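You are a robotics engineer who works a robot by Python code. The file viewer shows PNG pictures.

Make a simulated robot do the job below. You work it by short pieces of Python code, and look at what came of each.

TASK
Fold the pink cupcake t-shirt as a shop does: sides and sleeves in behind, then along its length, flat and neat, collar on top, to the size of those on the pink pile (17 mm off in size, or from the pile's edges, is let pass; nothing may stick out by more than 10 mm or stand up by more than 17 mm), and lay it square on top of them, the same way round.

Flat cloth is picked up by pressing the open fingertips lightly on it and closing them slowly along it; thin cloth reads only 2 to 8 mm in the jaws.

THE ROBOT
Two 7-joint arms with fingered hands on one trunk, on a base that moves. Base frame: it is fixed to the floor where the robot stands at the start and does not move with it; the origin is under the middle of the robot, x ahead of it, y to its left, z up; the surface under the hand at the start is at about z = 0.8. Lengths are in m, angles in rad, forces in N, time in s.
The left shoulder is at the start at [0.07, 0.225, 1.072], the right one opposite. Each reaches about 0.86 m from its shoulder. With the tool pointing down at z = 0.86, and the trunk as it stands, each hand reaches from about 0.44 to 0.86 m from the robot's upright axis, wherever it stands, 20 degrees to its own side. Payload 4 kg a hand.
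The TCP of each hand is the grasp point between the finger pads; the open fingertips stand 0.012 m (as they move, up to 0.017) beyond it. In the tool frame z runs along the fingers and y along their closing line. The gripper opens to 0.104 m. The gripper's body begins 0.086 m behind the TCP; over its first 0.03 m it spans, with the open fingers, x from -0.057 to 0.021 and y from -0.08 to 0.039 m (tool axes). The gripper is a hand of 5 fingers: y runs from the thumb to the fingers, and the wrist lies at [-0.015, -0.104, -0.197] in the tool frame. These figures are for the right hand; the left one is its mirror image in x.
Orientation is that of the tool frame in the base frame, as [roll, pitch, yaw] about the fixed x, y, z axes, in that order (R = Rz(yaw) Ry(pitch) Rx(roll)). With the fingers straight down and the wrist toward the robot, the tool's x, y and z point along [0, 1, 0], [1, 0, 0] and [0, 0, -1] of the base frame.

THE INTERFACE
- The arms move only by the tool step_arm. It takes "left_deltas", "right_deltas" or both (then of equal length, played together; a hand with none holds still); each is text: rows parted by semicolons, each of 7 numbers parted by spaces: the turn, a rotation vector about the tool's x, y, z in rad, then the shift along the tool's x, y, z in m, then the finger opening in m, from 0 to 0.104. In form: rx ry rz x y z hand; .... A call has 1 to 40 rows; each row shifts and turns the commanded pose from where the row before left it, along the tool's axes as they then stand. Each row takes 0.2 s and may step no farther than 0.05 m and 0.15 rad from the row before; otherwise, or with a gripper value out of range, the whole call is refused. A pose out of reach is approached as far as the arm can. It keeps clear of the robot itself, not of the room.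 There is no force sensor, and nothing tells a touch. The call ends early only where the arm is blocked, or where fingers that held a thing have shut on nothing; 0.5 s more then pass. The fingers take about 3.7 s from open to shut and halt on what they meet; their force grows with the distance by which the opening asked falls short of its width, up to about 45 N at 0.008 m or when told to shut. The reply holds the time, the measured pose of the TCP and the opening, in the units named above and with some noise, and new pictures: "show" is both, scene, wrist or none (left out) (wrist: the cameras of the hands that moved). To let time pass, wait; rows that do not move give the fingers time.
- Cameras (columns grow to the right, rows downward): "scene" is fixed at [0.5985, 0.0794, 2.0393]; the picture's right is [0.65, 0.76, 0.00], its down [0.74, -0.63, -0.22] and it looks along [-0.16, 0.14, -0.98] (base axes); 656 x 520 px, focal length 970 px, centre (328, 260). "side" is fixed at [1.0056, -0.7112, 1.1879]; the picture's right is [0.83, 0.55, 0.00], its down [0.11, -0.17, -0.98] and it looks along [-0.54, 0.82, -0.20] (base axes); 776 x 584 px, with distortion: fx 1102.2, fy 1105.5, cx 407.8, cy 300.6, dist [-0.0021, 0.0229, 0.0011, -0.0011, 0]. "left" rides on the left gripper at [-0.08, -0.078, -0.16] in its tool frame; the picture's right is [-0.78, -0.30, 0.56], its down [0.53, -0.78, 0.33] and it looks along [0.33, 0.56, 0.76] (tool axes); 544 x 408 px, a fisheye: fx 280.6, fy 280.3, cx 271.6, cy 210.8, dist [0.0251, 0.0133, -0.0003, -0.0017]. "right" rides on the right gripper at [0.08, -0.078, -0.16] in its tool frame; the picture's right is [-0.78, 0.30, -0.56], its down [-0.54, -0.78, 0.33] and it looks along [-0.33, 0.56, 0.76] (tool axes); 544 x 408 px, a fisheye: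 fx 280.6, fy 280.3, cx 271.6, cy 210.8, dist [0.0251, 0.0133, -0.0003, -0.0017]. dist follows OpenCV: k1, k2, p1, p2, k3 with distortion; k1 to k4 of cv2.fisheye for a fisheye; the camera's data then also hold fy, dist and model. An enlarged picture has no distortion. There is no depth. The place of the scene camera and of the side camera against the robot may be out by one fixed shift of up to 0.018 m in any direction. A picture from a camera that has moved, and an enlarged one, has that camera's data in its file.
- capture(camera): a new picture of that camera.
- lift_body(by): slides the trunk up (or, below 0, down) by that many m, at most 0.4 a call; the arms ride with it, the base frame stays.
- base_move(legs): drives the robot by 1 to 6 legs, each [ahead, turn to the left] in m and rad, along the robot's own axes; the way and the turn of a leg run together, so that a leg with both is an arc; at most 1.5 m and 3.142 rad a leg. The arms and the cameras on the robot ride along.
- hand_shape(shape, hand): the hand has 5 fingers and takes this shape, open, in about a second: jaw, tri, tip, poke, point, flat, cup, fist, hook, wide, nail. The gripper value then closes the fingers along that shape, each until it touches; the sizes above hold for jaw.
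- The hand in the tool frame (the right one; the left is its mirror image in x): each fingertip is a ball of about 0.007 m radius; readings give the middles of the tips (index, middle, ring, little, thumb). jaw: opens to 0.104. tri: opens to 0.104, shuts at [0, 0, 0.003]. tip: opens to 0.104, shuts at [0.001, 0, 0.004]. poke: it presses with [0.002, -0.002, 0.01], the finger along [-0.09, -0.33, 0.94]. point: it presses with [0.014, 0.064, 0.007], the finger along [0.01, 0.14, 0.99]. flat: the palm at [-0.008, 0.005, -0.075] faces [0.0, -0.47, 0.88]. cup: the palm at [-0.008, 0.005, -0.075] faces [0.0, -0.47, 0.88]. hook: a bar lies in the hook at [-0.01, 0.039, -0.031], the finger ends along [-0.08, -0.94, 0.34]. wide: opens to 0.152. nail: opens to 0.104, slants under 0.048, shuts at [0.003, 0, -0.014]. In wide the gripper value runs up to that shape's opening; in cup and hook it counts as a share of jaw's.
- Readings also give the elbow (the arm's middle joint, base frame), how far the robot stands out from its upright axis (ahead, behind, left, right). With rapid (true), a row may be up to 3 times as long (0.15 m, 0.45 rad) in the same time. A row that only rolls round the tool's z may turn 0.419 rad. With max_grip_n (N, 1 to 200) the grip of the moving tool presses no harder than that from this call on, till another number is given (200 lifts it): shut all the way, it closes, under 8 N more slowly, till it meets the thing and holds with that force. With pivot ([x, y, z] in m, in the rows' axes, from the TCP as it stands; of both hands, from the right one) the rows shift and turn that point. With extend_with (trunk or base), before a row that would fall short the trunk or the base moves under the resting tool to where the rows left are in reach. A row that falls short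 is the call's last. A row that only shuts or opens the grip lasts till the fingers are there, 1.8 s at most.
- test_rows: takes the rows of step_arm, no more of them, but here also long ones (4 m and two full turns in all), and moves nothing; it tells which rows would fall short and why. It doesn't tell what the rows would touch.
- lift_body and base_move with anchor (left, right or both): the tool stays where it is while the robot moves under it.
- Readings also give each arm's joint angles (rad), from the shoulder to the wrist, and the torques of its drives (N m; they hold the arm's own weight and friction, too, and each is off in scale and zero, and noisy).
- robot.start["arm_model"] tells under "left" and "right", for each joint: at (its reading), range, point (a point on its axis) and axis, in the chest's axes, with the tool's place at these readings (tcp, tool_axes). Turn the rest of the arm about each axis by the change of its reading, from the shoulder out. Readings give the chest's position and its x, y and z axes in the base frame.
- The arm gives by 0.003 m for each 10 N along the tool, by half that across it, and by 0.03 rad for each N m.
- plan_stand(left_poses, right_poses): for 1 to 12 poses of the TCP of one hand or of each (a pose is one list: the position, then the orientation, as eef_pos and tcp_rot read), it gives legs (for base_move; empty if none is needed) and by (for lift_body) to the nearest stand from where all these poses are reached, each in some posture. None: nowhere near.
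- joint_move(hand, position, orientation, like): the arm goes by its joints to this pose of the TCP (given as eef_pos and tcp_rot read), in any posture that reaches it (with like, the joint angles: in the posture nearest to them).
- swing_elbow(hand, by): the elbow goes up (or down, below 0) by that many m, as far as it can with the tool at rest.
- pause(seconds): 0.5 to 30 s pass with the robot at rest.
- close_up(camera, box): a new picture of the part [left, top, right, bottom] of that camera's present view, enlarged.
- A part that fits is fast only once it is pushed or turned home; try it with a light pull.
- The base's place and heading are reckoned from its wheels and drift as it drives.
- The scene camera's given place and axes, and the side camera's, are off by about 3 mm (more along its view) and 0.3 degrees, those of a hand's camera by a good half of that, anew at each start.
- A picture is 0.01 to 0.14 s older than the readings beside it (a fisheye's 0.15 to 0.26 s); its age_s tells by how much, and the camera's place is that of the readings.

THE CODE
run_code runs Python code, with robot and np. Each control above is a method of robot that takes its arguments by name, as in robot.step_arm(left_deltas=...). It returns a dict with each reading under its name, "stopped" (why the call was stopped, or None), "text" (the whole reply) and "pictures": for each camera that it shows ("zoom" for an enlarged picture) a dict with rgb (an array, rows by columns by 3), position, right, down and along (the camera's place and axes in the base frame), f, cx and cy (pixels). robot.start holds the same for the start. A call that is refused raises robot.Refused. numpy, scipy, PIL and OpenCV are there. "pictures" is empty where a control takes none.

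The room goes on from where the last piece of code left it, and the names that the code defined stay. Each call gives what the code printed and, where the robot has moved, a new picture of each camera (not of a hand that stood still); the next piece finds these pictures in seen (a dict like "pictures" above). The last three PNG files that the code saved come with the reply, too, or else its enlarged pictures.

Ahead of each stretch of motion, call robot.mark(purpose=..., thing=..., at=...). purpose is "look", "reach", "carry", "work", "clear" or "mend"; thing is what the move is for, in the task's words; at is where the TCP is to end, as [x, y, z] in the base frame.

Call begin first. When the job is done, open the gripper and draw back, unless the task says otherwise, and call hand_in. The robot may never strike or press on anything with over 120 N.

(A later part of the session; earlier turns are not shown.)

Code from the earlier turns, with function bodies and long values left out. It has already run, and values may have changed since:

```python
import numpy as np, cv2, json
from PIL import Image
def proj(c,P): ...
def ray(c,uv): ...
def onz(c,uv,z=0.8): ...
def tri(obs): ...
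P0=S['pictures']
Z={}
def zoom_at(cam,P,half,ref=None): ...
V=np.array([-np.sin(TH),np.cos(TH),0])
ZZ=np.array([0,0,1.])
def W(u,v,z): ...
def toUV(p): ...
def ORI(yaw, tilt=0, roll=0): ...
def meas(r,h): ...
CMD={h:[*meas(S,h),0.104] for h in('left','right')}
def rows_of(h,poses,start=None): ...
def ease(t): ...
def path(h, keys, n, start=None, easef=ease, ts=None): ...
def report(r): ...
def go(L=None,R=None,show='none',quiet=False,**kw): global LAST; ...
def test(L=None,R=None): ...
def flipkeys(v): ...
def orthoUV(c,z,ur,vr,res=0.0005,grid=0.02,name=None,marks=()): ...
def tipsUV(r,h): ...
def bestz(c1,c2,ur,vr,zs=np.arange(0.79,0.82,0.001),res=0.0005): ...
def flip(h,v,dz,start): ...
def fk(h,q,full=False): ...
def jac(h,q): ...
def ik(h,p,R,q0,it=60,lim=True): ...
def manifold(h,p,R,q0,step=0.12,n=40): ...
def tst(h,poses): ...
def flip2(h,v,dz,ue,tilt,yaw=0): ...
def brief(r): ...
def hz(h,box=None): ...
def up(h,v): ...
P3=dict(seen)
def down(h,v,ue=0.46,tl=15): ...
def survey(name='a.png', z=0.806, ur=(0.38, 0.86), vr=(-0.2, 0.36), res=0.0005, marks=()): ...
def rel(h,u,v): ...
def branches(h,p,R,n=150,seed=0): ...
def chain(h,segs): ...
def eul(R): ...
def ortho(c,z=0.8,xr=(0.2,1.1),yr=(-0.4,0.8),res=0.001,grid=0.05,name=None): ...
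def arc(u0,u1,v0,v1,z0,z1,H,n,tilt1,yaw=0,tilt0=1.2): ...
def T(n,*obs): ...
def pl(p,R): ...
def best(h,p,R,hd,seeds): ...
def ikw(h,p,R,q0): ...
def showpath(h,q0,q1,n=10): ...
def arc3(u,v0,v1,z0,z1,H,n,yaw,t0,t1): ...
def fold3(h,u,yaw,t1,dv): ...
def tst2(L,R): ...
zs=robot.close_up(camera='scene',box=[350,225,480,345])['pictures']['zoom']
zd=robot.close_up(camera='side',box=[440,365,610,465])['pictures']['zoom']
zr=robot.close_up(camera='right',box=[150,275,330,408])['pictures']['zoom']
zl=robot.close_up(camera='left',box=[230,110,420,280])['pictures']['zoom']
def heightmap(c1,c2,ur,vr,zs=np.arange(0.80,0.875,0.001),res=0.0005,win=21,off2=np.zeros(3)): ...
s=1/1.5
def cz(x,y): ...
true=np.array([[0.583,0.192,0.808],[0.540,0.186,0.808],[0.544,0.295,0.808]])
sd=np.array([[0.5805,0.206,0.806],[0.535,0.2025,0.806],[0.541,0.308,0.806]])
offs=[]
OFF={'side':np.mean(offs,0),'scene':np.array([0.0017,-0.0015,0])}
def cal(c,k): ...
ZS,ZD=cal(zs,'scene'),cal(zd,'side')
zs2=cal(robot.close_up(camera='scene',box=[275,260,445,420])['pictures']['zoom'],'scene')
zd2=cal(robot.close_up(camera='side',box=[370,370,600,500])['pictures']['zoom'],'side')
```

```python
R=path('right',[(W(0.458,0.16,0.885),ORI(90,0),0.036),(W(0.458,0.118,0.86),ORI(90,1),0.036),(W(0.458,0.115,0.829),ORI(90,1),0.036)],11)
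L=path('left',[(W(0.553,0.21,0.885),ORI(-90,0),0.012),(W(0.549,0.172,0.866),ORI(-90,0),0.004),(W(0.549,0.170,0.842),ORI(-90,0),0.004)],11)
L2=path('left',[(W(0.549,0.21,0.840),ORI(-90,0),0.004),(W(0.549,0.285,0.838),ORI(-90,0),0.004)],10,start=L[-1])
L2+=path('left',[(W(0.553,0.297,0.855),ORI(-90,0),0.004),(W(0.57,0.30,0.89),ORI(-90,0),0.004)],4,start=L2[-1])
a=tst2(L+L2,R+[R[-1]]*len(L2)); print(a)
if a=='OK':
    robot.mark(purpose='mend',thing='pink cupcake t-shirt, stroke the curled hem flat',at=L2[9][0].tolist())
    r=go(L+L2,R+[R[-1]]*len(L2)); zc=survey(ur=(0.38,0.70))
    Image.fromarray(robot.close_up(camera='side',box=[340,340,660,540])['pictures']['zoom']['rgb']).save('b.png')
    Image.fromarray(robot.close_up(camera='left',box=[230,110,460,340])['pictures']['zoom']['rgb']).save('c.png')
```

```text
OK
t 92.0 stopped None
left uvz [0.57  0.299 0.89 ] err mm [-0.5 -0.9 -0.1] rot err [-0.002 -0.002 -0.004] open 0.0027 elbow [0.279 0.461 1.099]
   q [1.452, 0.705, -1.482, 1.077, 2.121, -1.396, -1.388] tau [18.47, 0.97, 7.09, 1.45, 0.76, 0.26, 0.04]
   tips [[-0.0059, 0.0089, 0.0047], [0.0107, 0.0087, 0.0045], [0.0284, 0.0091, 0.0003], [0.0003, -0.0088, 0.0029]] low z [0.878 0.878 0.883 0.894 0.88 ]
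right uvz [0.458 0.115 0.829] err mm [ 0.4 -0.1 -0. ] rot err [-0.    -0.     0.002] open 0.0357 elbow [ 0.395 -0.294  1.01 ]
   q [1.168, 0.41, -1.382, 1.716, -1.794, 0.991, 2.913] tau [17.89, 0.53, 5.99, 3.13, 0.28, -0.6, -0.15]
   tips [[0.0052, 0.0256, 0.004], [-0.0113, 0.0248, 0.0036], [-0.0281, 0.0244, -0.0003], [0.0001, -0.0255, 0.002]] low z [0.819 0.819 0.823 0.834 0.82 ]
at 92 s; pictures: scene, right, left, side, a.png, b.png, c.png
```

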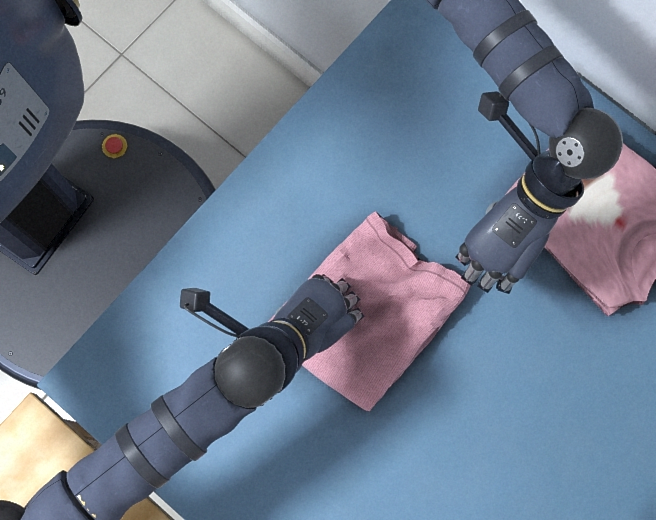

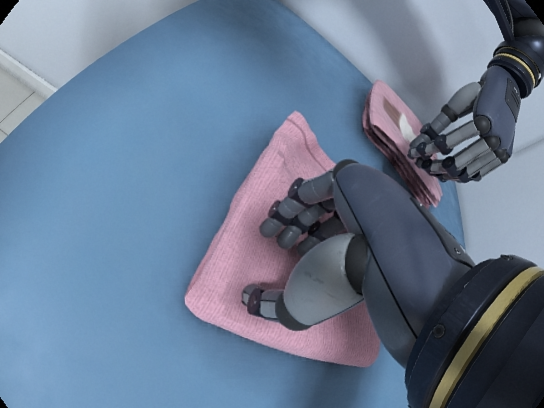

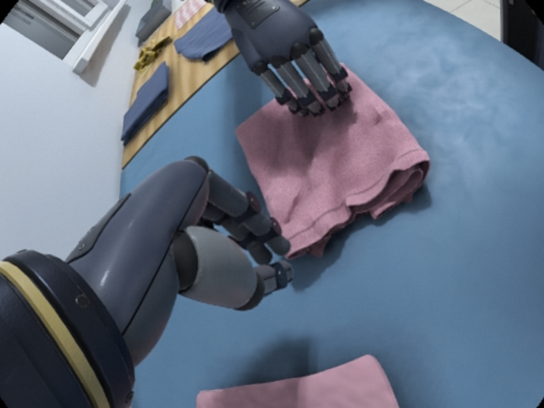

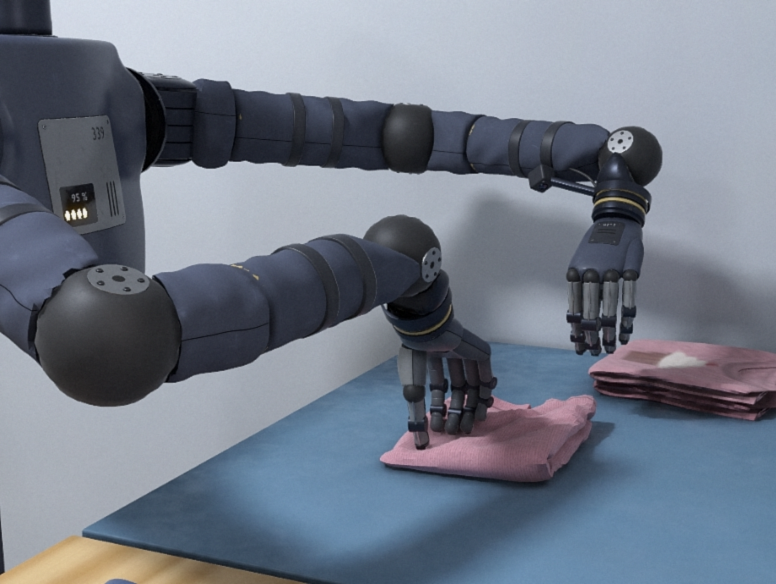

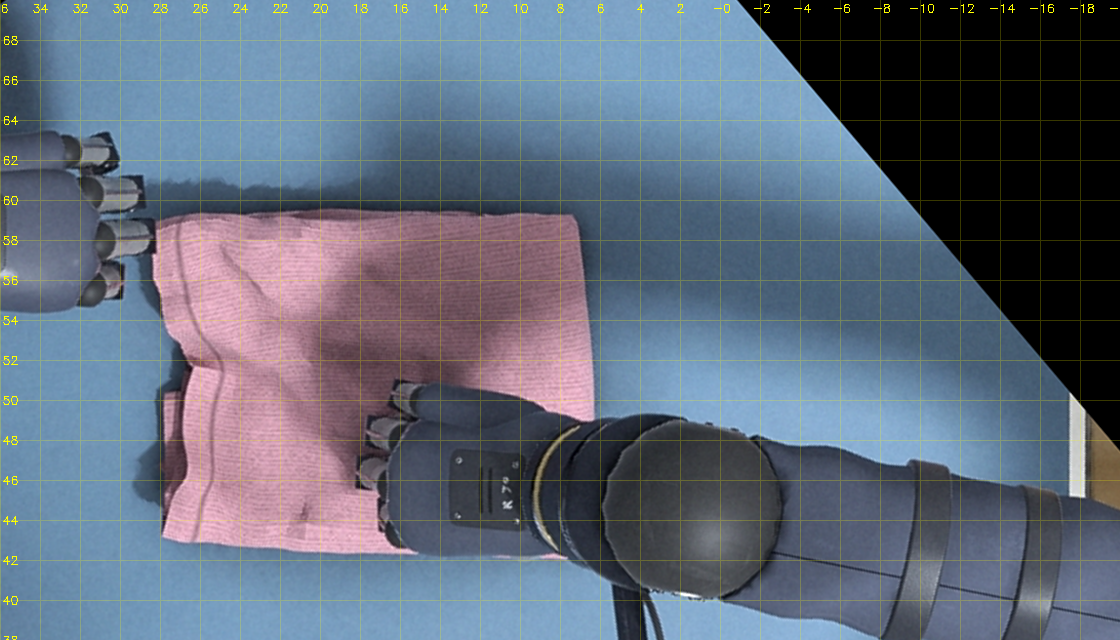

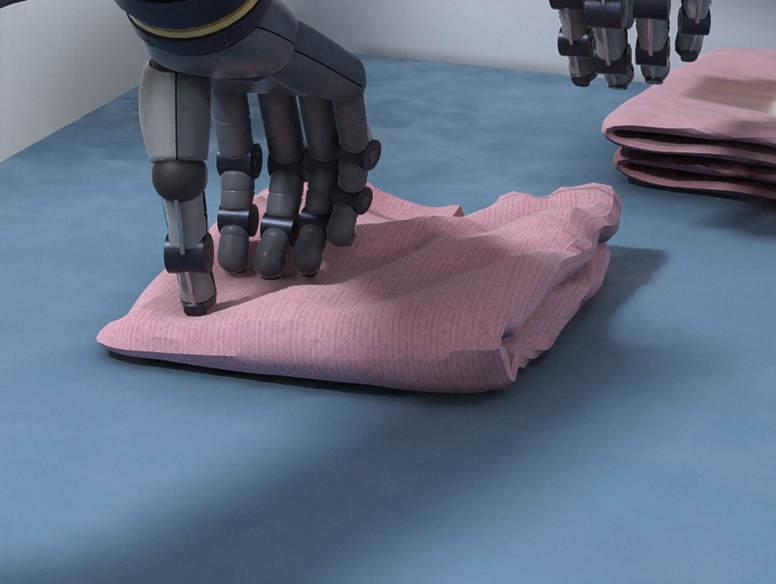

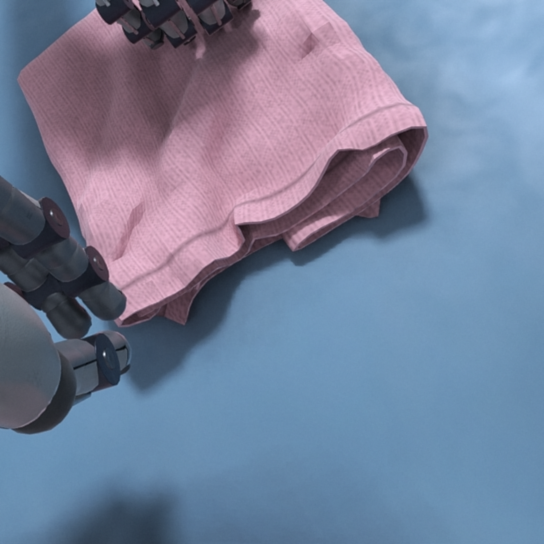

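```python
R=path('right',[(W(0.457,0.112,0.87),ORI(90,0),0.04),(W(0.43,-0.05,0.93),ORI(85,0),0.07),(W(0.40,-0.24,0.96),ORI(75,0),0.10)],16,ts=[0.18,0.6,1.0])
L=path('left',[(W(0.565,0.295,0.895),ORI(-90,0),0.008),(W(0.53,0.17,0.905),ORI(-90,-8),0.03),(W(0.511,0.078,0.875),ORI(-90,-20),0.05)],16,ts=[0.2,0.62,1.0])
a=tst2(L,R); print(a)
if a=='OK':
    robot.mark(purpose='reach',thing='folded pink cupcake t-shirt, middle of the fold',at=W(0.511,0.075,0.82).tolist())
    r=go(L,R); zc=survey(ur=(0.38,0.70))
    zd=cal(robot.close_up(camera='side',box=[360,350,620,510])['pictures']['zoom'],'side'); Image.fromarray(zd['rgb']).save('b.png')
    zl=robot.close_up(camera='left',box=[230,170,470,408])['pictures']['zoom']; Image.fromarray(zl['rgb']).save('c.png')
```

```text
OK
t 95.6 stopped None
left uvz [0.51  0.077 0.875] err mm [-0.5 -1.3  0. ] rot err [-0.007 -0.007 -0.004] open 0.0489 elbow [0.348 0.36  1.136]
   q [1.606, 0.337, -1.719, 1.478, 1.791, -1.185, -0.593] tau [18.67, 0.06, 8.14, 0.61, 0.32, 0.49, -0.03]
   tips [[-0.006, 0.0322, 0.0041], [0.011, 0.032, 0.0039], [0.0281, 0.0325, 0.0003], [0.0014, -0.0331, 0.0033]] low z [0.853 0.854 0.857 0.867 0.876]
right uvz [ 0.4  -0.24  0.96] err mm [ 0.1 -0.1  0. ] rot err [ 0.002  0.002 -0.002] open 0.0966 elbow [ 0.149 -0.541  1.133]
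   q [1.19, 1.593, -1.089, 2.222, -1.14, 1.108, 2.512] tau [8.37, 5.88, 4.69, 0.01, 0.54, -0.43, -0.17]
   tips [[0.006, 0.0567, 0.0034], [-0.0111, 0.0573, 0.0042], [-0.0284, 0.0576, 0.0017], [0.0, -0.0578, 0.0028]] low z [0.95  0.949 0.951 0.972 0.95 ]
at 96 s; pictures: scene, right, left, side, a.png, b.png, c.png
```

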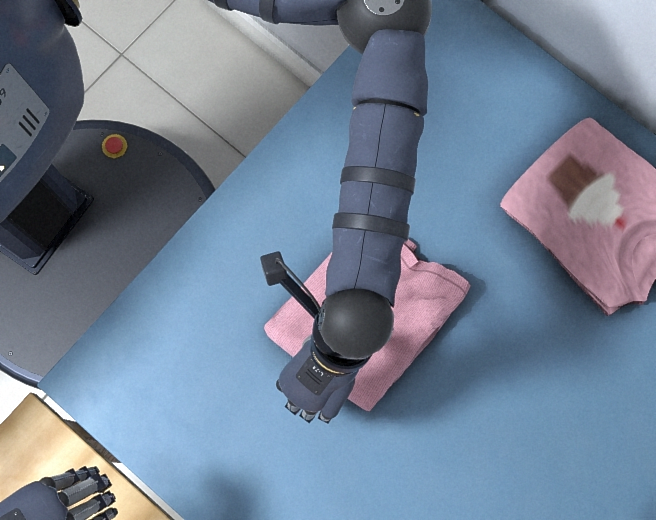

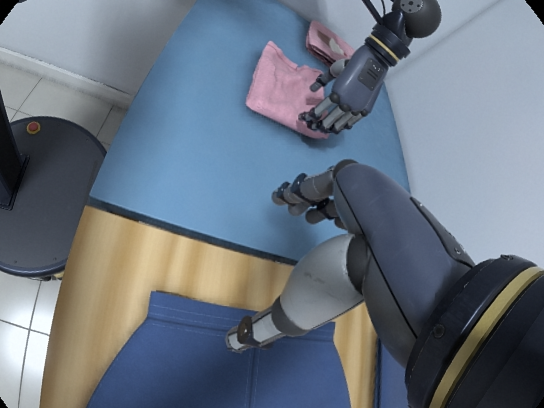

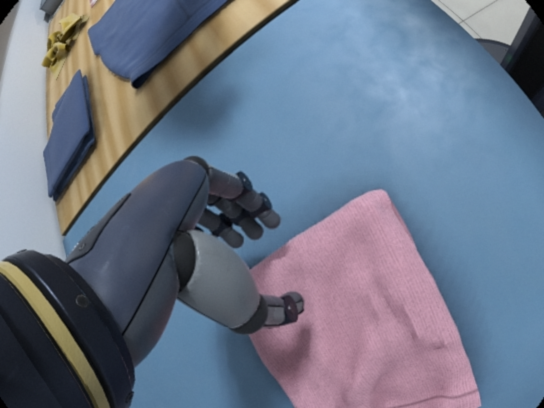

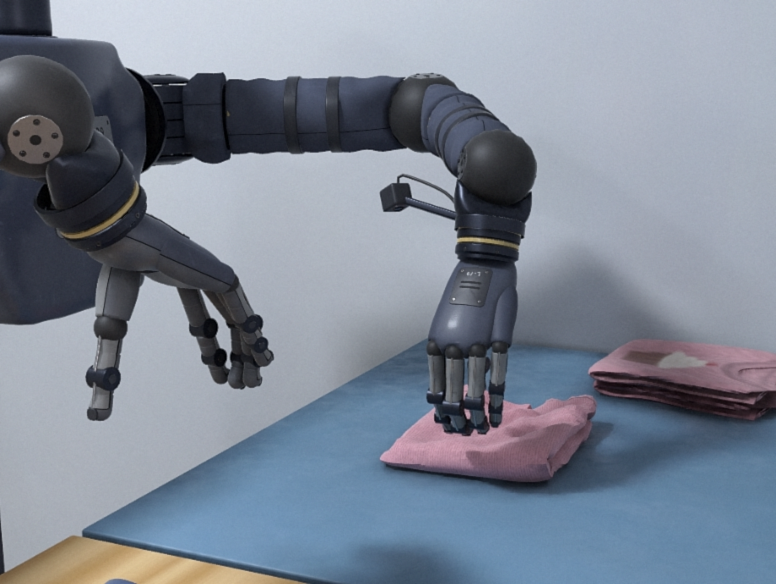

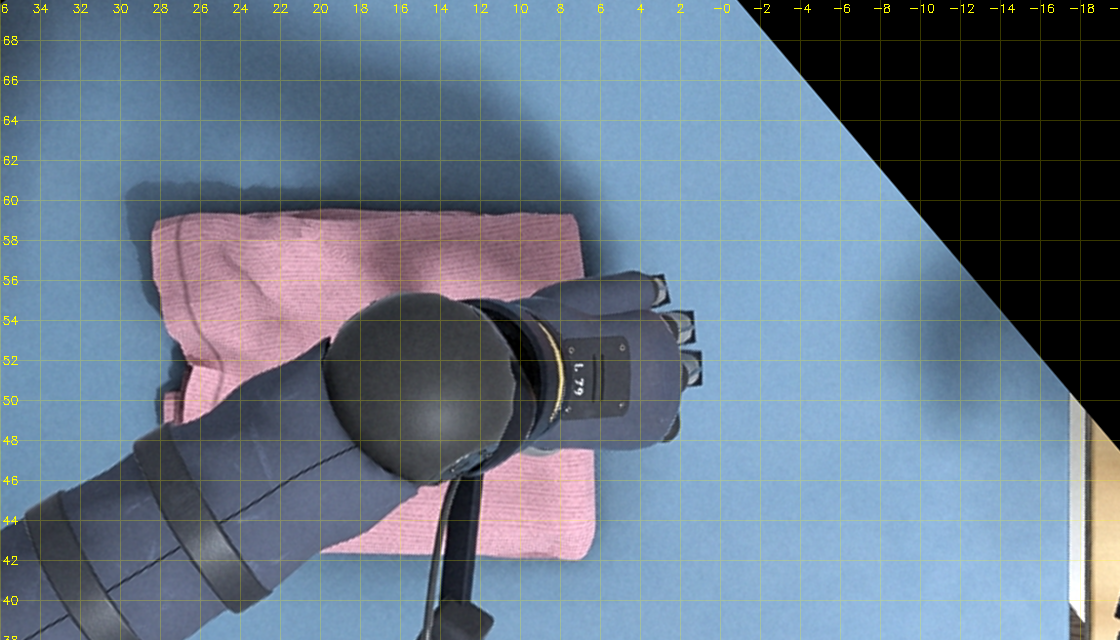

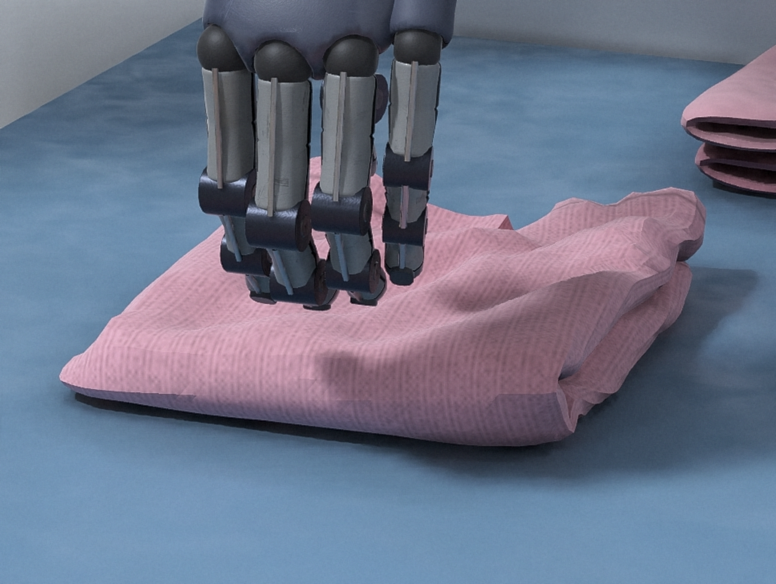

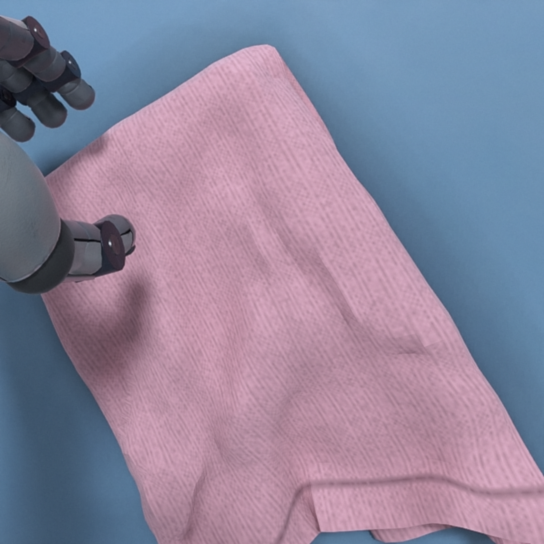

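```python
P10=dict(seen)
# nose height: nose line lies at v~0.062
def onplane(c,uv,n,d):
    r_=ray(c,np.array(uv,float)); t=(d-n@c['position'])/(n@r_); return toUV(c['position']+t*r_)
for uv in[(62,380),(200,388),(330,397),(450,396),(555,394)]: print('nose',onplane(zd,uv,V,0.063))
print('nose by left cam',[toUV(onz(zl,np.array(uv,float),0.814)) for uv in[(47,178),(110,130),(200,68),(268,45)]])
# wall: baseboard foot on the floor and table edge
for uv in[(182,5),(308,88)]: print('floor line',toUV(onz(P0['scene'],np.array(uv,float),0.0)))
for uv in[(572,68),(655,128)]: print('table edge',toUV(onz(P0['scene'],np.array(uv,float),0.8)))
zp=cal(robot.close_up(camera='scene',box=[476,100,656,330])['pictures']['zoom'],'scene')
a=orthoUV(zp,0.835,(0.52,0.80),(0.32,0.60),0.0004); b=orthoUV(Z['pile_left'],0.835,(0.52,0.80),(0.32,0.60),0.0004); c=orthoUV(P3['left'],0.835,(0.52,0.80),(0.32,0.60),0.0004)
Image.fromarray(np.hstack([a,b,c])).save('a.png')
```

```text
nose [0.43  0.063 0.81 ]
nose [0.479 0.063 0.814]
nose [0.524 0.063 0.818]
nose [0.564 0.063 0.825]
nose [0.598 0.063 0.83 ]
nose by left cam [array([0.565, 0.065, 0.814]), array([0.516, 0.061, 0.814]), array([0.456, 0.058, 0.814]), array([0.423, 0.066, 0.814])]
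floor line [-0.328  0.563  0.   ]
floor line [0.023 0.596 0.   ]
table edge [0.507 0.611 0.8  ]
table edge [0.645 0.614 0.8  ]
at 96 s; pictures: none, as the robot has not moved
```

```python
Image.fromarray(np.hstack([a,b])).save('p1.png'); Image.fromarray(c).save('p2.png')
orthoUV(P10['scene'],0.0,(-0.4,0.2),(0.35,0.85),0.001,0.05,name='p3.png')
```

```text
at 96 s; pictures: p1.png, p2.png, p3.png
```

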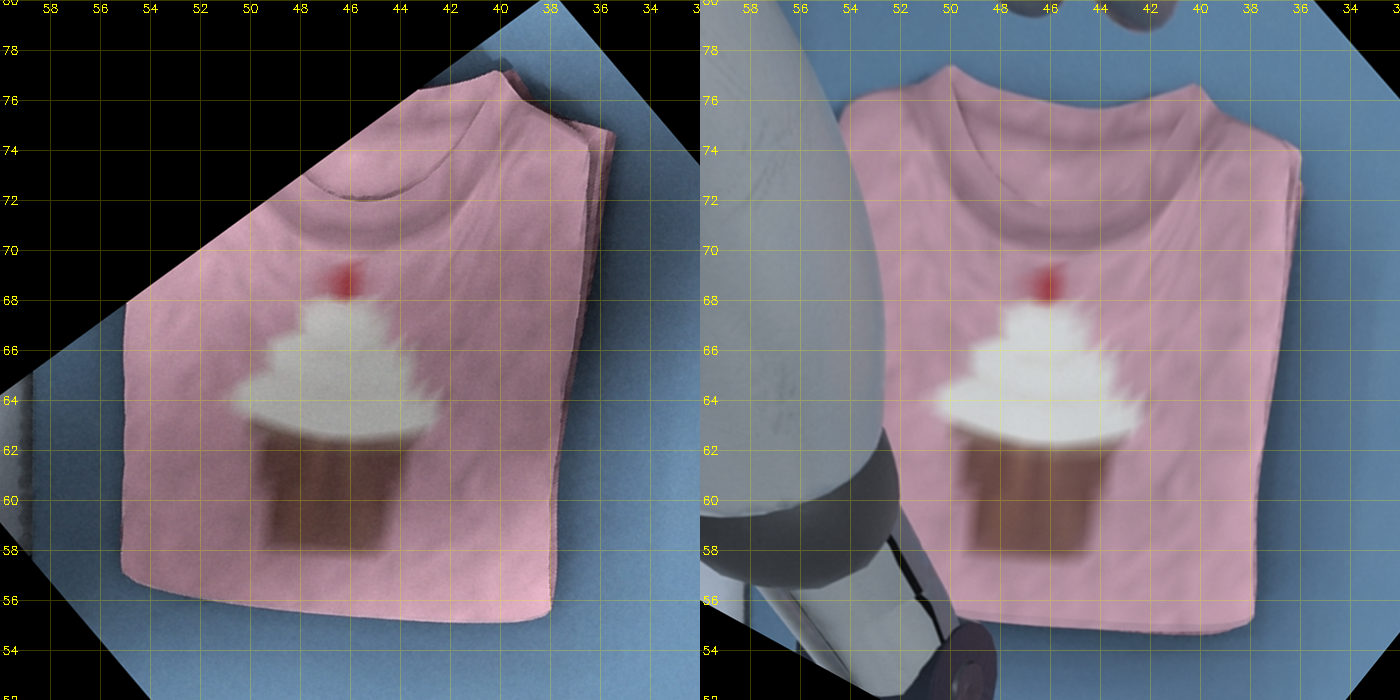

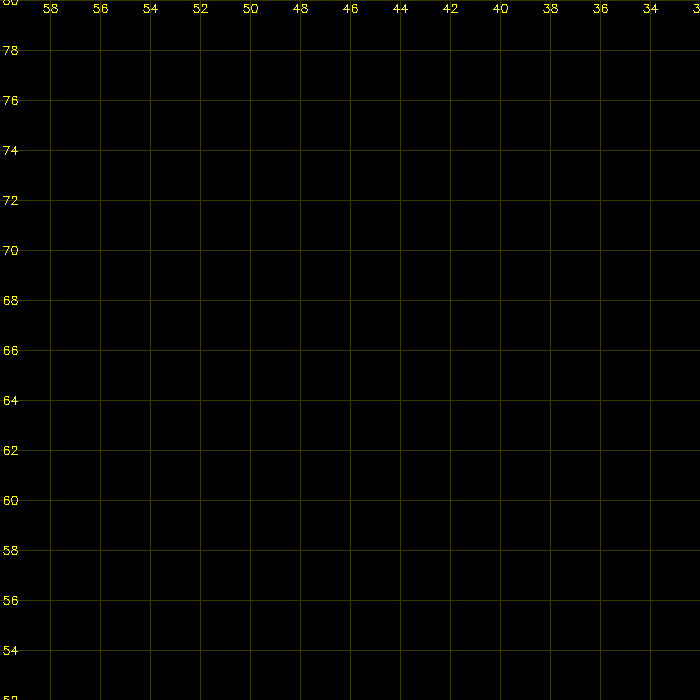

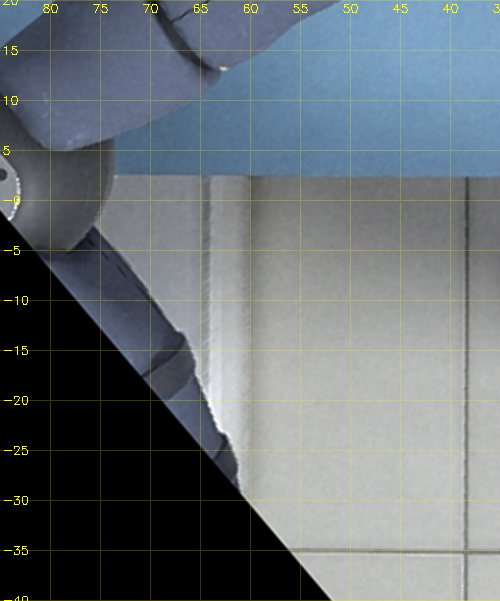

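```python
uP=0.509
def tips2pose(F,Tb,u=uP):
    # F,Tb: (v,z) of the middles of finger tips and thumb tip; left hand, yaw -90
    F=np.array(F);Tb=np.array(Tb); d=Tb-F; tilt=-np.degrees(np.arctan2(d[1],d[0])); R_=ORI(-90,tilt)
    m=(F+Tb)/2; p=W(u,m[0],m[1])-R_[:,2]*0.0035
    return (p,R_,max(0.0,np.linalg.norm(d)-0.016))
k1=tips2pose((0.048,0.8095),(0.100,0.826)); print(toUV(k1[0]),k1[2])
L=path('left',[(k1[0]+ZZ*0.02,k1[1],k1[2]),k1],6)
for F,Tb in [((0.051,0.8087),(0.099,0.8225)),((0.055,0.8085),(0.098,0.821)),((0.059,0.8085),(0.097,0.8205)),((0.063,0.8087),(0.096,0.820))]: L.append(tips2pose(F,Tb))
print([round(x[2],4) for x in L]); a=tst('left',L); print(a)
if a=='OK':
    r=go(L,max_grip_n=12)
    Image.fromarray(robot.close_up(camera='side',box=[380,400,560,500])['pictures']['zoom']['rgb']).save('b.png')
    Image.fromarray(hz('left')['rgb']).save('a.png'); print(tipsUV(r,'left'))
```

```text
[0.509 0.073 0.821] 0.03855501810099598
[0.0487, 0.0453, 0.0409, 0.0386, 0.0386, 0.0386, np.float64(0.0339), np.float64(0.0288), np.float64(0.0238), np.float64(0.0189)]
OK
t 98.1 stopped None
left uvz [0.509 0.077 0.819] err mm [-0.3 -1.   0.9] rot err [-0.001 -0.004 -0.003] open 0.0228 elbow [0.347 0.359 1.106]
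   q [1.518, 0.335, -1.766, 1.459, 1.733, -1.091, -0.618] tau [17.69, -0.87, 7.83, 0.5, 0.38, 0.35, -0.03]
   tips [[-0.0058, 0.0137, 0.0017], [0.011, 0.0172, 0.0029], [0.028, 0.0171, 0.0008], [-0.0007, -0.0066, -0.0007]] low z [0.806 0.803 0.805 0.817 0.814]
right uvz [ 0.4   -0.241  0.96 ] err mm [-0.  -0.6 -0.2] rot err [ 0.002  0.002 -0.002] open 0.0966 elbow [ 0.149 -0.541  1.132]
   q [1.192, 1.593, -1.087, 2.222, -1.138, 1.112, 2.512] tau [7.94, 5.85, 4.98, 0.17, 0.58, -0.47, -0.1]
   tips [[0.006, 0.0567, 0.0034], [-0.0111, 0.0573, 0.0042], [-0.0284, 0.0576, 0.0017], [0.0, -0.0578, 0.0028]] low z [0.949 0.949 0.951 0.971 0.95 ]
[[0.503 0.065 0.813]
 [0.52  0.062 0.81 ]
 [0.537 0.062 0.812]
 [0.552 0.057 0.824]
 [0.508 0.083 0.821]]
at 100 s; pictures: scene, left, side, b.png, a.png
```

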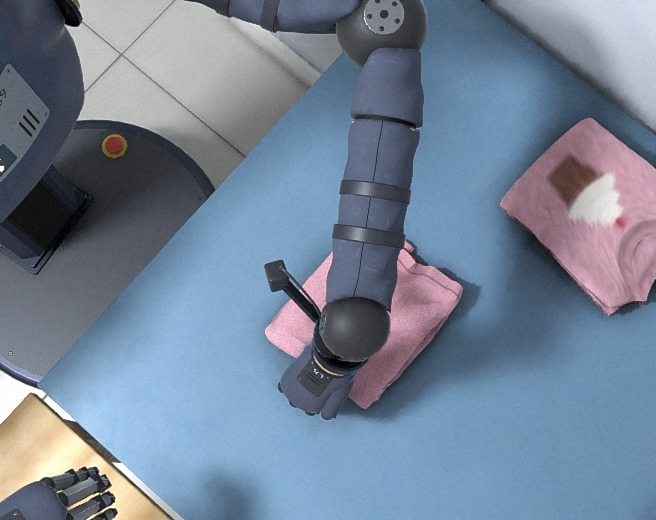

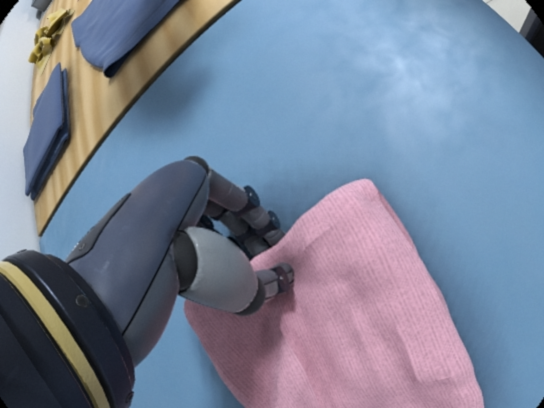

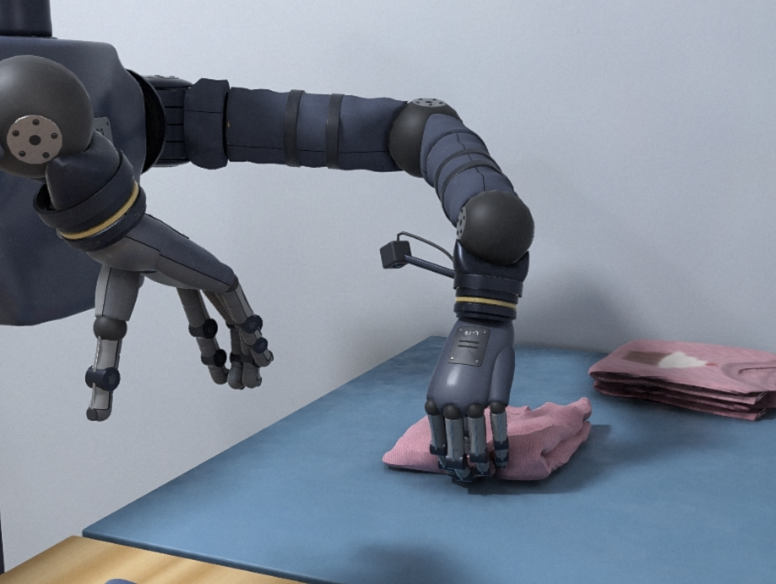

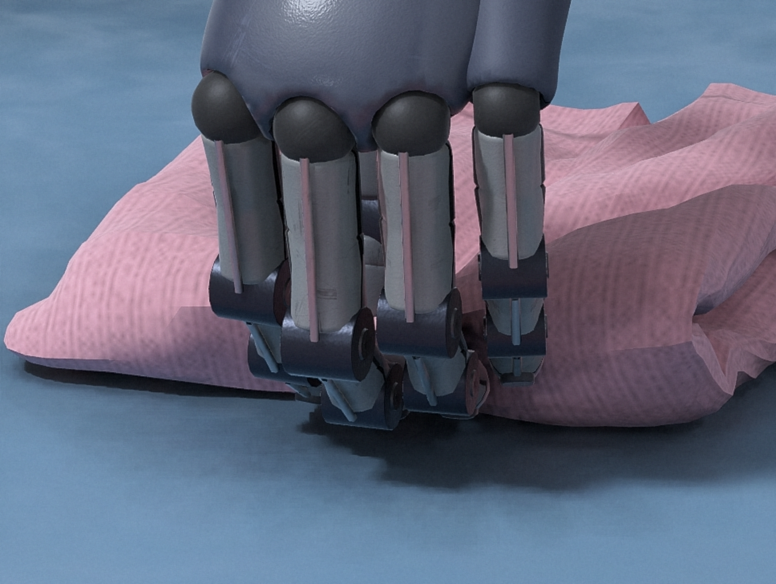

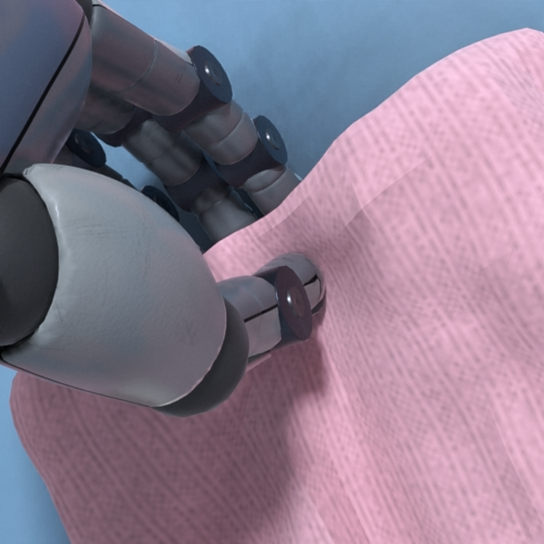

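```python
r=robot.capture(camera='left'); print(r['text'])
print({h:(toUV(CMD[h][0]),CMD[h][2]) for h in CMD})
zr=robot.close_up(camera='right',box=[255,70,355,160])['pictures']['zoom']; Image.fromarray(zr['rgb']).resize((900,900),Image.LANCZOS).save('c1.png')
zc=survey('c2.png',z=0.82,ur=(0.38,0.66),vr=(-0.02,0.34),res=0.0004)
Image.fromarray(robot.close_up(camera='left',box=[230,190,330,310])['pictures']['zoom']['rgb']).save('c3.png')
```

```text
taken
{'left': (array([0.509, 0.078, 0.818]), np.float64(0.018881083698761417)), 'right': (array([ 0.4 , -0.24,  0.96]), 0.1)}
at 100 s; pictures: c1.png, c2.png, c3.png
```

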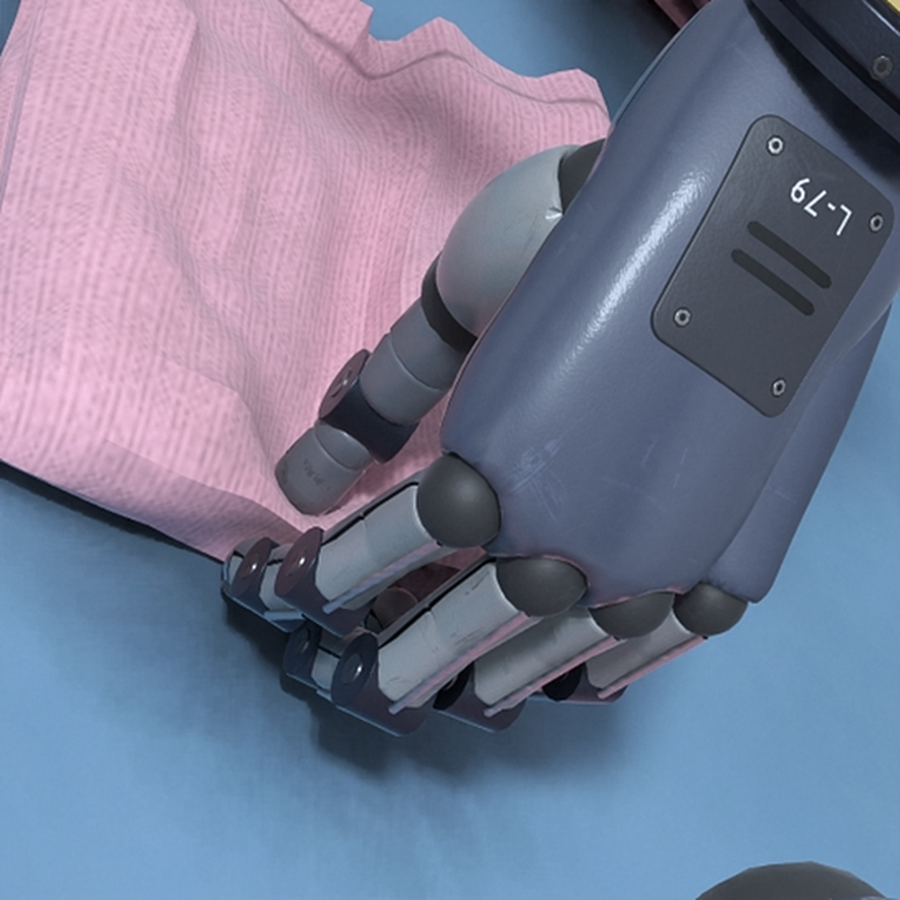

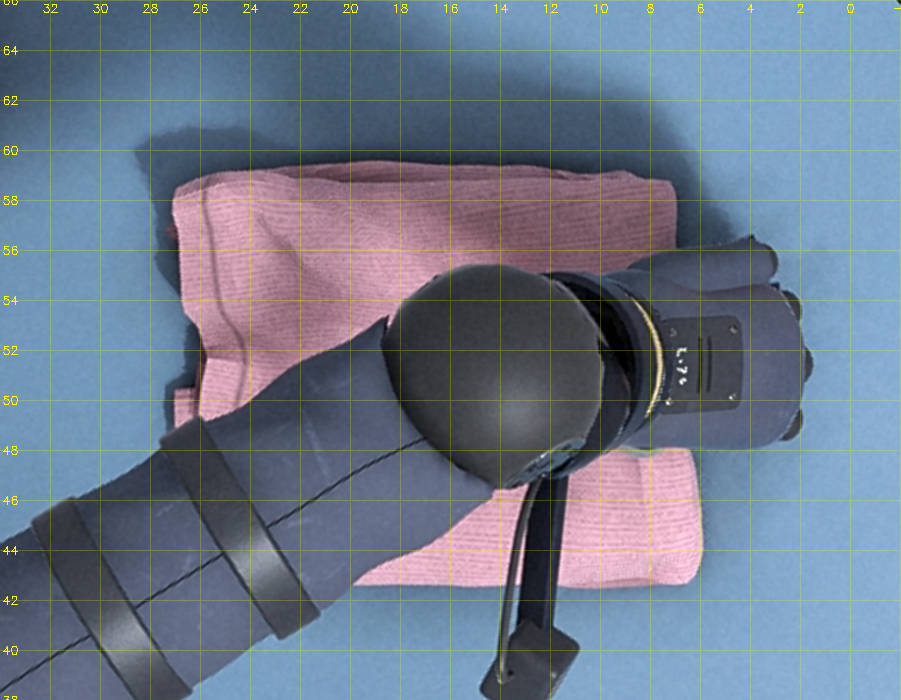

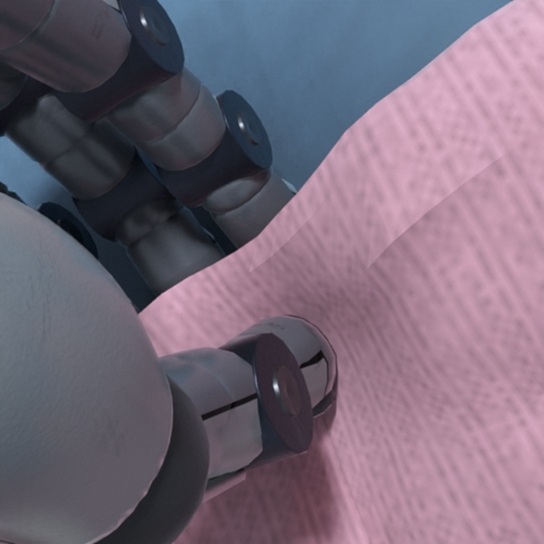

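```python
p,R_,g=CMD['left']
L=[(p+ZZ*0.0005,R_,0.012),(p+ZZ*0.001,R_,0.006),(p+ZZ*0.0015,R_,0.0),(p+ZZ*0.002,R_,0.0)]
robot.mark(purpose='reach',thing='folded pink cupcake t-shirt, grip the fold',at=p.tolist())
r=go(L,max_grip_n=14); print(tipsUV(r,'left'))
robot.mark(purpose='carry',thing='folded pink cupcake t-shirt',at=W(0.575,0.465,0.865).tolist())
L=path('left',[(W(uP,0.090,0.875),ORI(-90,-28),0.0)],6)
r=go(L); print(tipsUV(r,'left'))
Image.fromarray(robot.close_up(camera='side',box=[360,350,620,510])['pictures']['zoom']['rgb']).save('b.png')
Image.fromarray(np.hstack([hz('left')['rgb'],robot.close_up(camera='right',box=[235,30,375,170])['pictures']['zoom']['rgb']])).save('a.png')
```

```text
t 101.2 stopped None
left uvz [0.509 0.077 0.821] err mm [-0.3 -1.3  0.9] rot err [-0.001 -0.006 -0.003] open 0.0075 elbow [0.347 0.359 1.107]
   q [1.52, 0.335, -1.763, 1.461, 1.737, -1.094, -0.618] tau [18.54, -0.57, 7.58, 0.76, 0.3, 0.43, 0.01]
   tips [[-0.006, 0.01, 0.0028], [0.0114, 0.01, 0.0035], [0.0276, 0.007, 0.0006], [-0.0006, -0.0058, 0.001]] low z [0.808 0.807 0.811 0.822 0.815]
right uvz [ 0.4  -0.24  0.96] err mm [-0.  -0.5 -0.1] rot err [ 0.002  0.002 -0.002] open 0.0966 elbow [ 0.149 -0.541  1.132]
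   q [1.192, 1.593, -1.087, 2.222, -1.136, 1.112, 2.512] tau [8.14, 5.31, 4.7, 0.44, 0.44, -0.44, -0.08]
   tips [[0.006, 0.0567, 0.0034], [-0.0111, 0.0573, 0.0042], [-0.0284, 0.0576, 0.0017], [0.0, -0.0578, 0.0028]] low z [0.949 0.949 0.951 0.971 0.95 ]
[[0.503 0.069 0.815]
 [0.52  0.069 0.814]
 [0.536 0.071 0.818]
 [0.551 0.066 0.829]
 [0.508 0.083 0.822]]
t 103.1 stopped None
left uvz [0.509 0.089 0.875] err mm [-0.1 -0.5  0.4] rot err [-0.003 -0.007 -0.002] open 0.0069 elbow [0.353 0.343 1.15 ]
   q [1.656, 0.284, -1.78, 1.463, 1.761, -1.26, -0.546] tau [19.01, 0.13, 7.85, 0.1, 0.31, 0.22, -0.01]
   tips [[-0.0061, 0.0105, 0.0041], [0.0094, 0.0104, 0.0025], [0.0285, 0.006, -0.0004], [-0.0006, -0.0058, 0.001]] low z [0.86  0.861 0.866 0.876 0.87 ]
right uvz [ 0.4  -0.24  0.96] err mm [ 0.2 -0.5 -0.1] rot err [ 0.002  0.002 -0.002] open 0.0966 elbow [ 0.149 -0.541  1.132]
   q [1.192, 1.593, -1.087, 2.222, -1.138, 1.11, 2.512] tau [8.6, 5.3, 4.96, 0.27, 0.52, -0.47, -0.13]
   tips [[0.006, 0.0567, 0.0034], [-0.0111, 0.0573, 0.0042], [-0.0284, 0.0576, 0.0017], [0.0, -0.0578, 0.0028]] low z [0.949 0.949 0.951 0.971 0.95 ]
[[0.503 0.082 0.867]
 [0.518 0.082 0.868]
 [0.537 0.084 0.873]
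 [0.552 0.077 0.883]
 [0.508 0.095 0.877]]
at 104 s; pictures: scene, left, side, b.png, a.png
```

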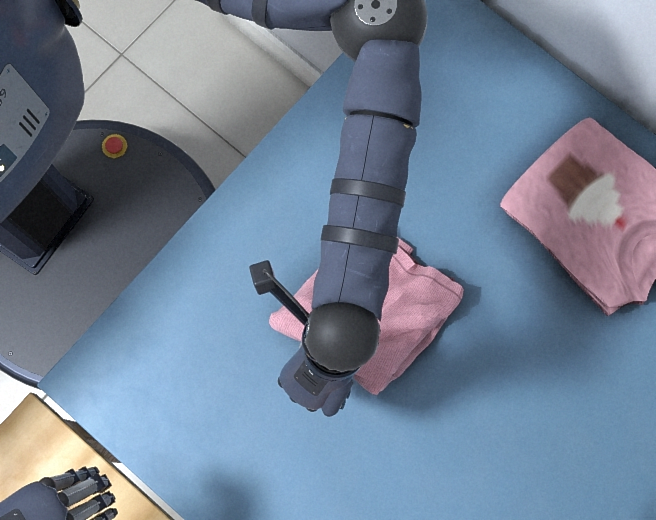

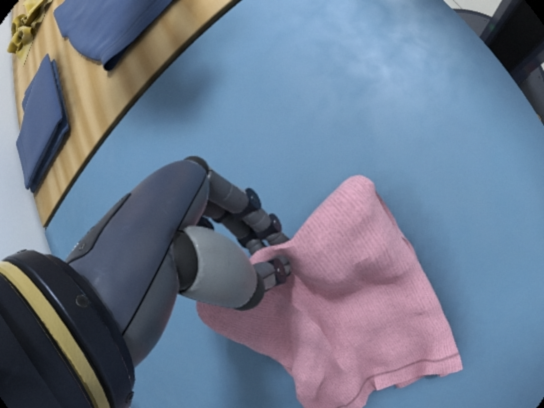

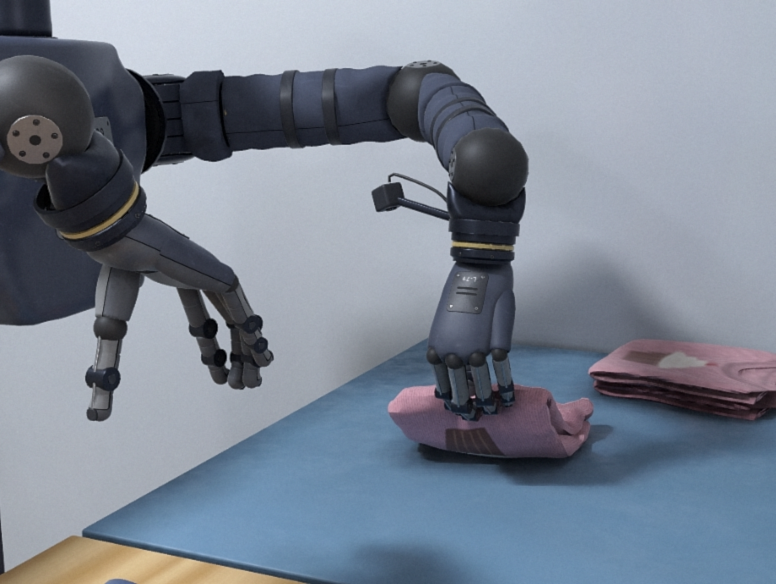

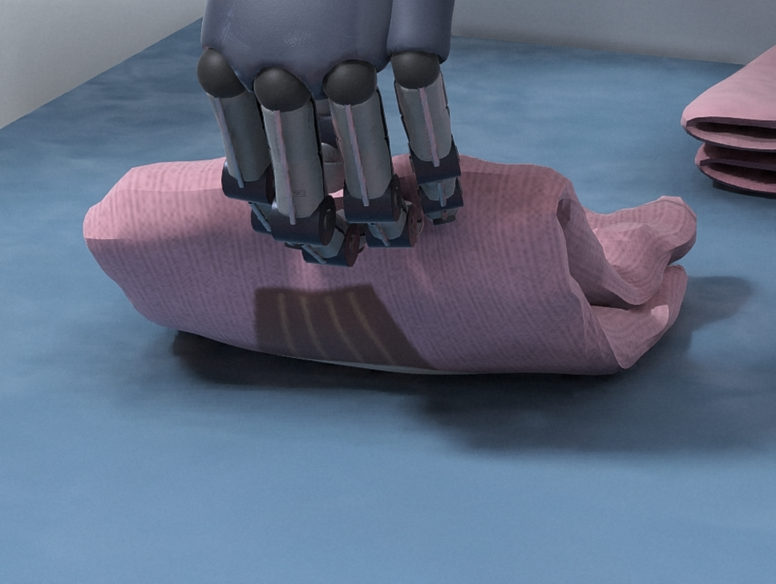

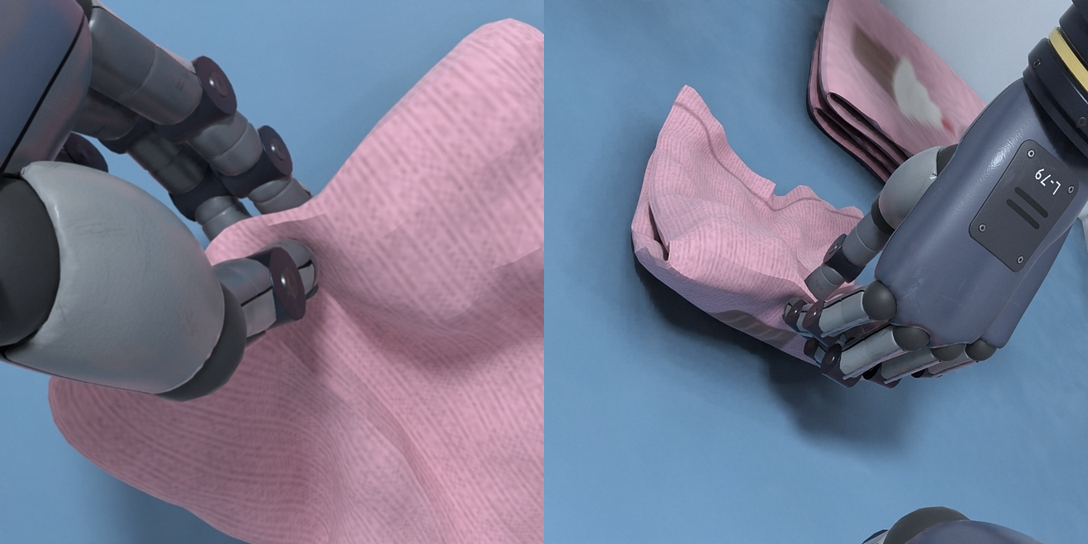

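```python
ks=[(W(uP,0.135,0.955),ORI(-90,-22),0),(W(0.515,0.205,1.03),ORI(-88,-10),0),(W(0.56,0.285,1.085),ORI(-68,2),0),(W(0.66,0.39,1.10),ORI(-32,16),0),(W(0.755,0.452,1.09),ORI(-4,28),0)]
L=path('left',ks,34,ts=[0.15,0.32,0.52,0.77,1.0],easef=lambda t:0.35*t+0.65*ease(t))
test(L); a=tst('left',L)
if a=='OK':
    r=go(L)
```

```text
left max step 0.0234 max turn 0.104
every row is in reach
left fingertips at the last pose, as now bent (base frame): [[0.683, 0.563, 1.091], [0.681, 0.58, 1.092], [0.673, 0.596, 1.092], [0.668, 0.611, 1.103], [0.667, 0.567, 1.086]]
t 110.7 stopped None
left uvz [0.755 0.451 1.089] err mm [ 0.1 -0.6 -0.8] rot err [ 0.    -0.    -0.003] open 0.006 elbow [0.264 0.474 1.173]
   q [1.758, 0.763, -1.639, 0.929, 1.679, -0.567, -0.038] tau [20.36, -2.42, 6.91, 0.04, 0.02, 1.38, 0.05]
   tips [[-0.0066, 0.0095, 0.0037], [0.0108, 0.0096, 0.0035], [0.0283, 0.005, 0.0001], [0.0013, -0.0047, 0.001]] low z [1.083 1.084 1.084 1.097 1.079]
right uvz [ 0.4  -0.24  0.96] err mm [ 0.3 -0.5 -0.3] rot err [ 0.004  0.002 -0.002] open 0.0966 elbow [ 0.149 -0.541  1.132]
   q [1.192, 1.593, -1.089, 2.222, -1.138, 1.108, 2.512] tau [8.65, 4.87, 5.14, 0.61, 0.55, -0.44, -0.07]
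   tips [[0.006, 0.0567, 0.0034], [-0.0111, 0.0573, 0.0042], [-0.0284, 0.0576, 0.0017], [0.0, -0.0578, 0.0028]] low z [0.949 0.948 0.951 0.971 0.95 ]
at 111 s; pictures: scene, left, side
```

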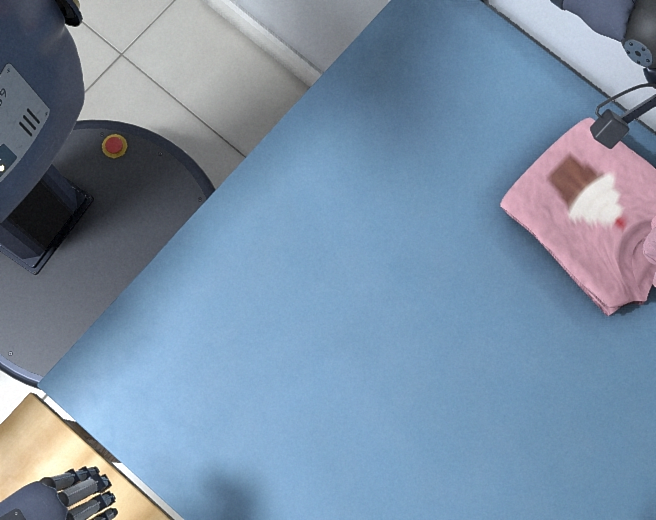

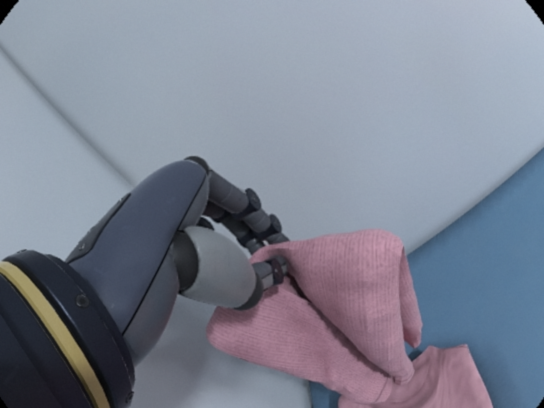

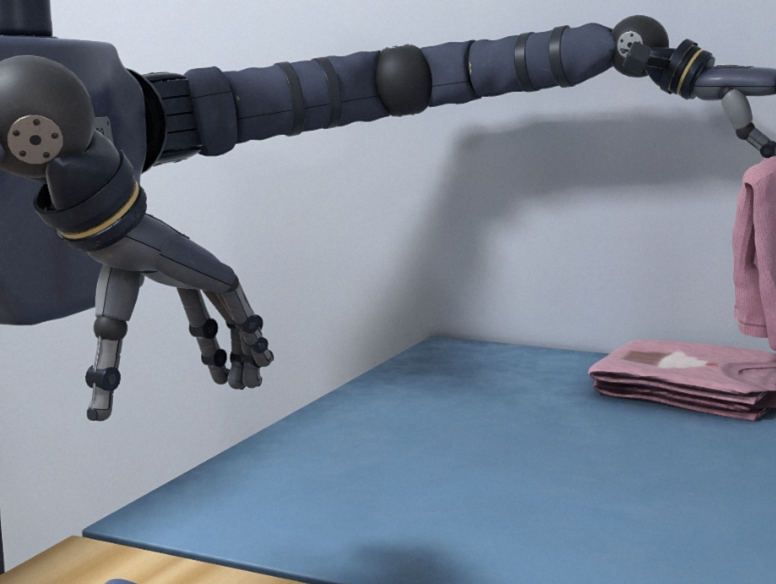

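```python
P11=dict(seen)
cr=robot.capture(camera='right')['pictures']['right']; print(proj(cr,np.array([W(0.76,0.45,1.09),W(0.76,0.45,0.85)])))
zr=robot.close_up(camera='right',box=[310,0,440,110])['pictures']['zoom']
zd=cal(robot.close_up(camera='side',box=[560,130,776,430])['pictures']['zoom'],'side')
zl=robot.close_up(camera='left',box=[200,200,500,408])['pictures']['zoom']
Image.fromarray(zr['rgb']).resize((900,900),Image.LANCZOS).save('a.png');Image.fromarray(zd['rgb']).save('b.png');Image.fromarray(zl['rgb']).resize((900,900),Image.LANCZOS).save('c.png')
```

```text
[[430.604  21.674]
 [368.056  70.067]]
at 113 s; pictures: a.png, b.png, c.png
```

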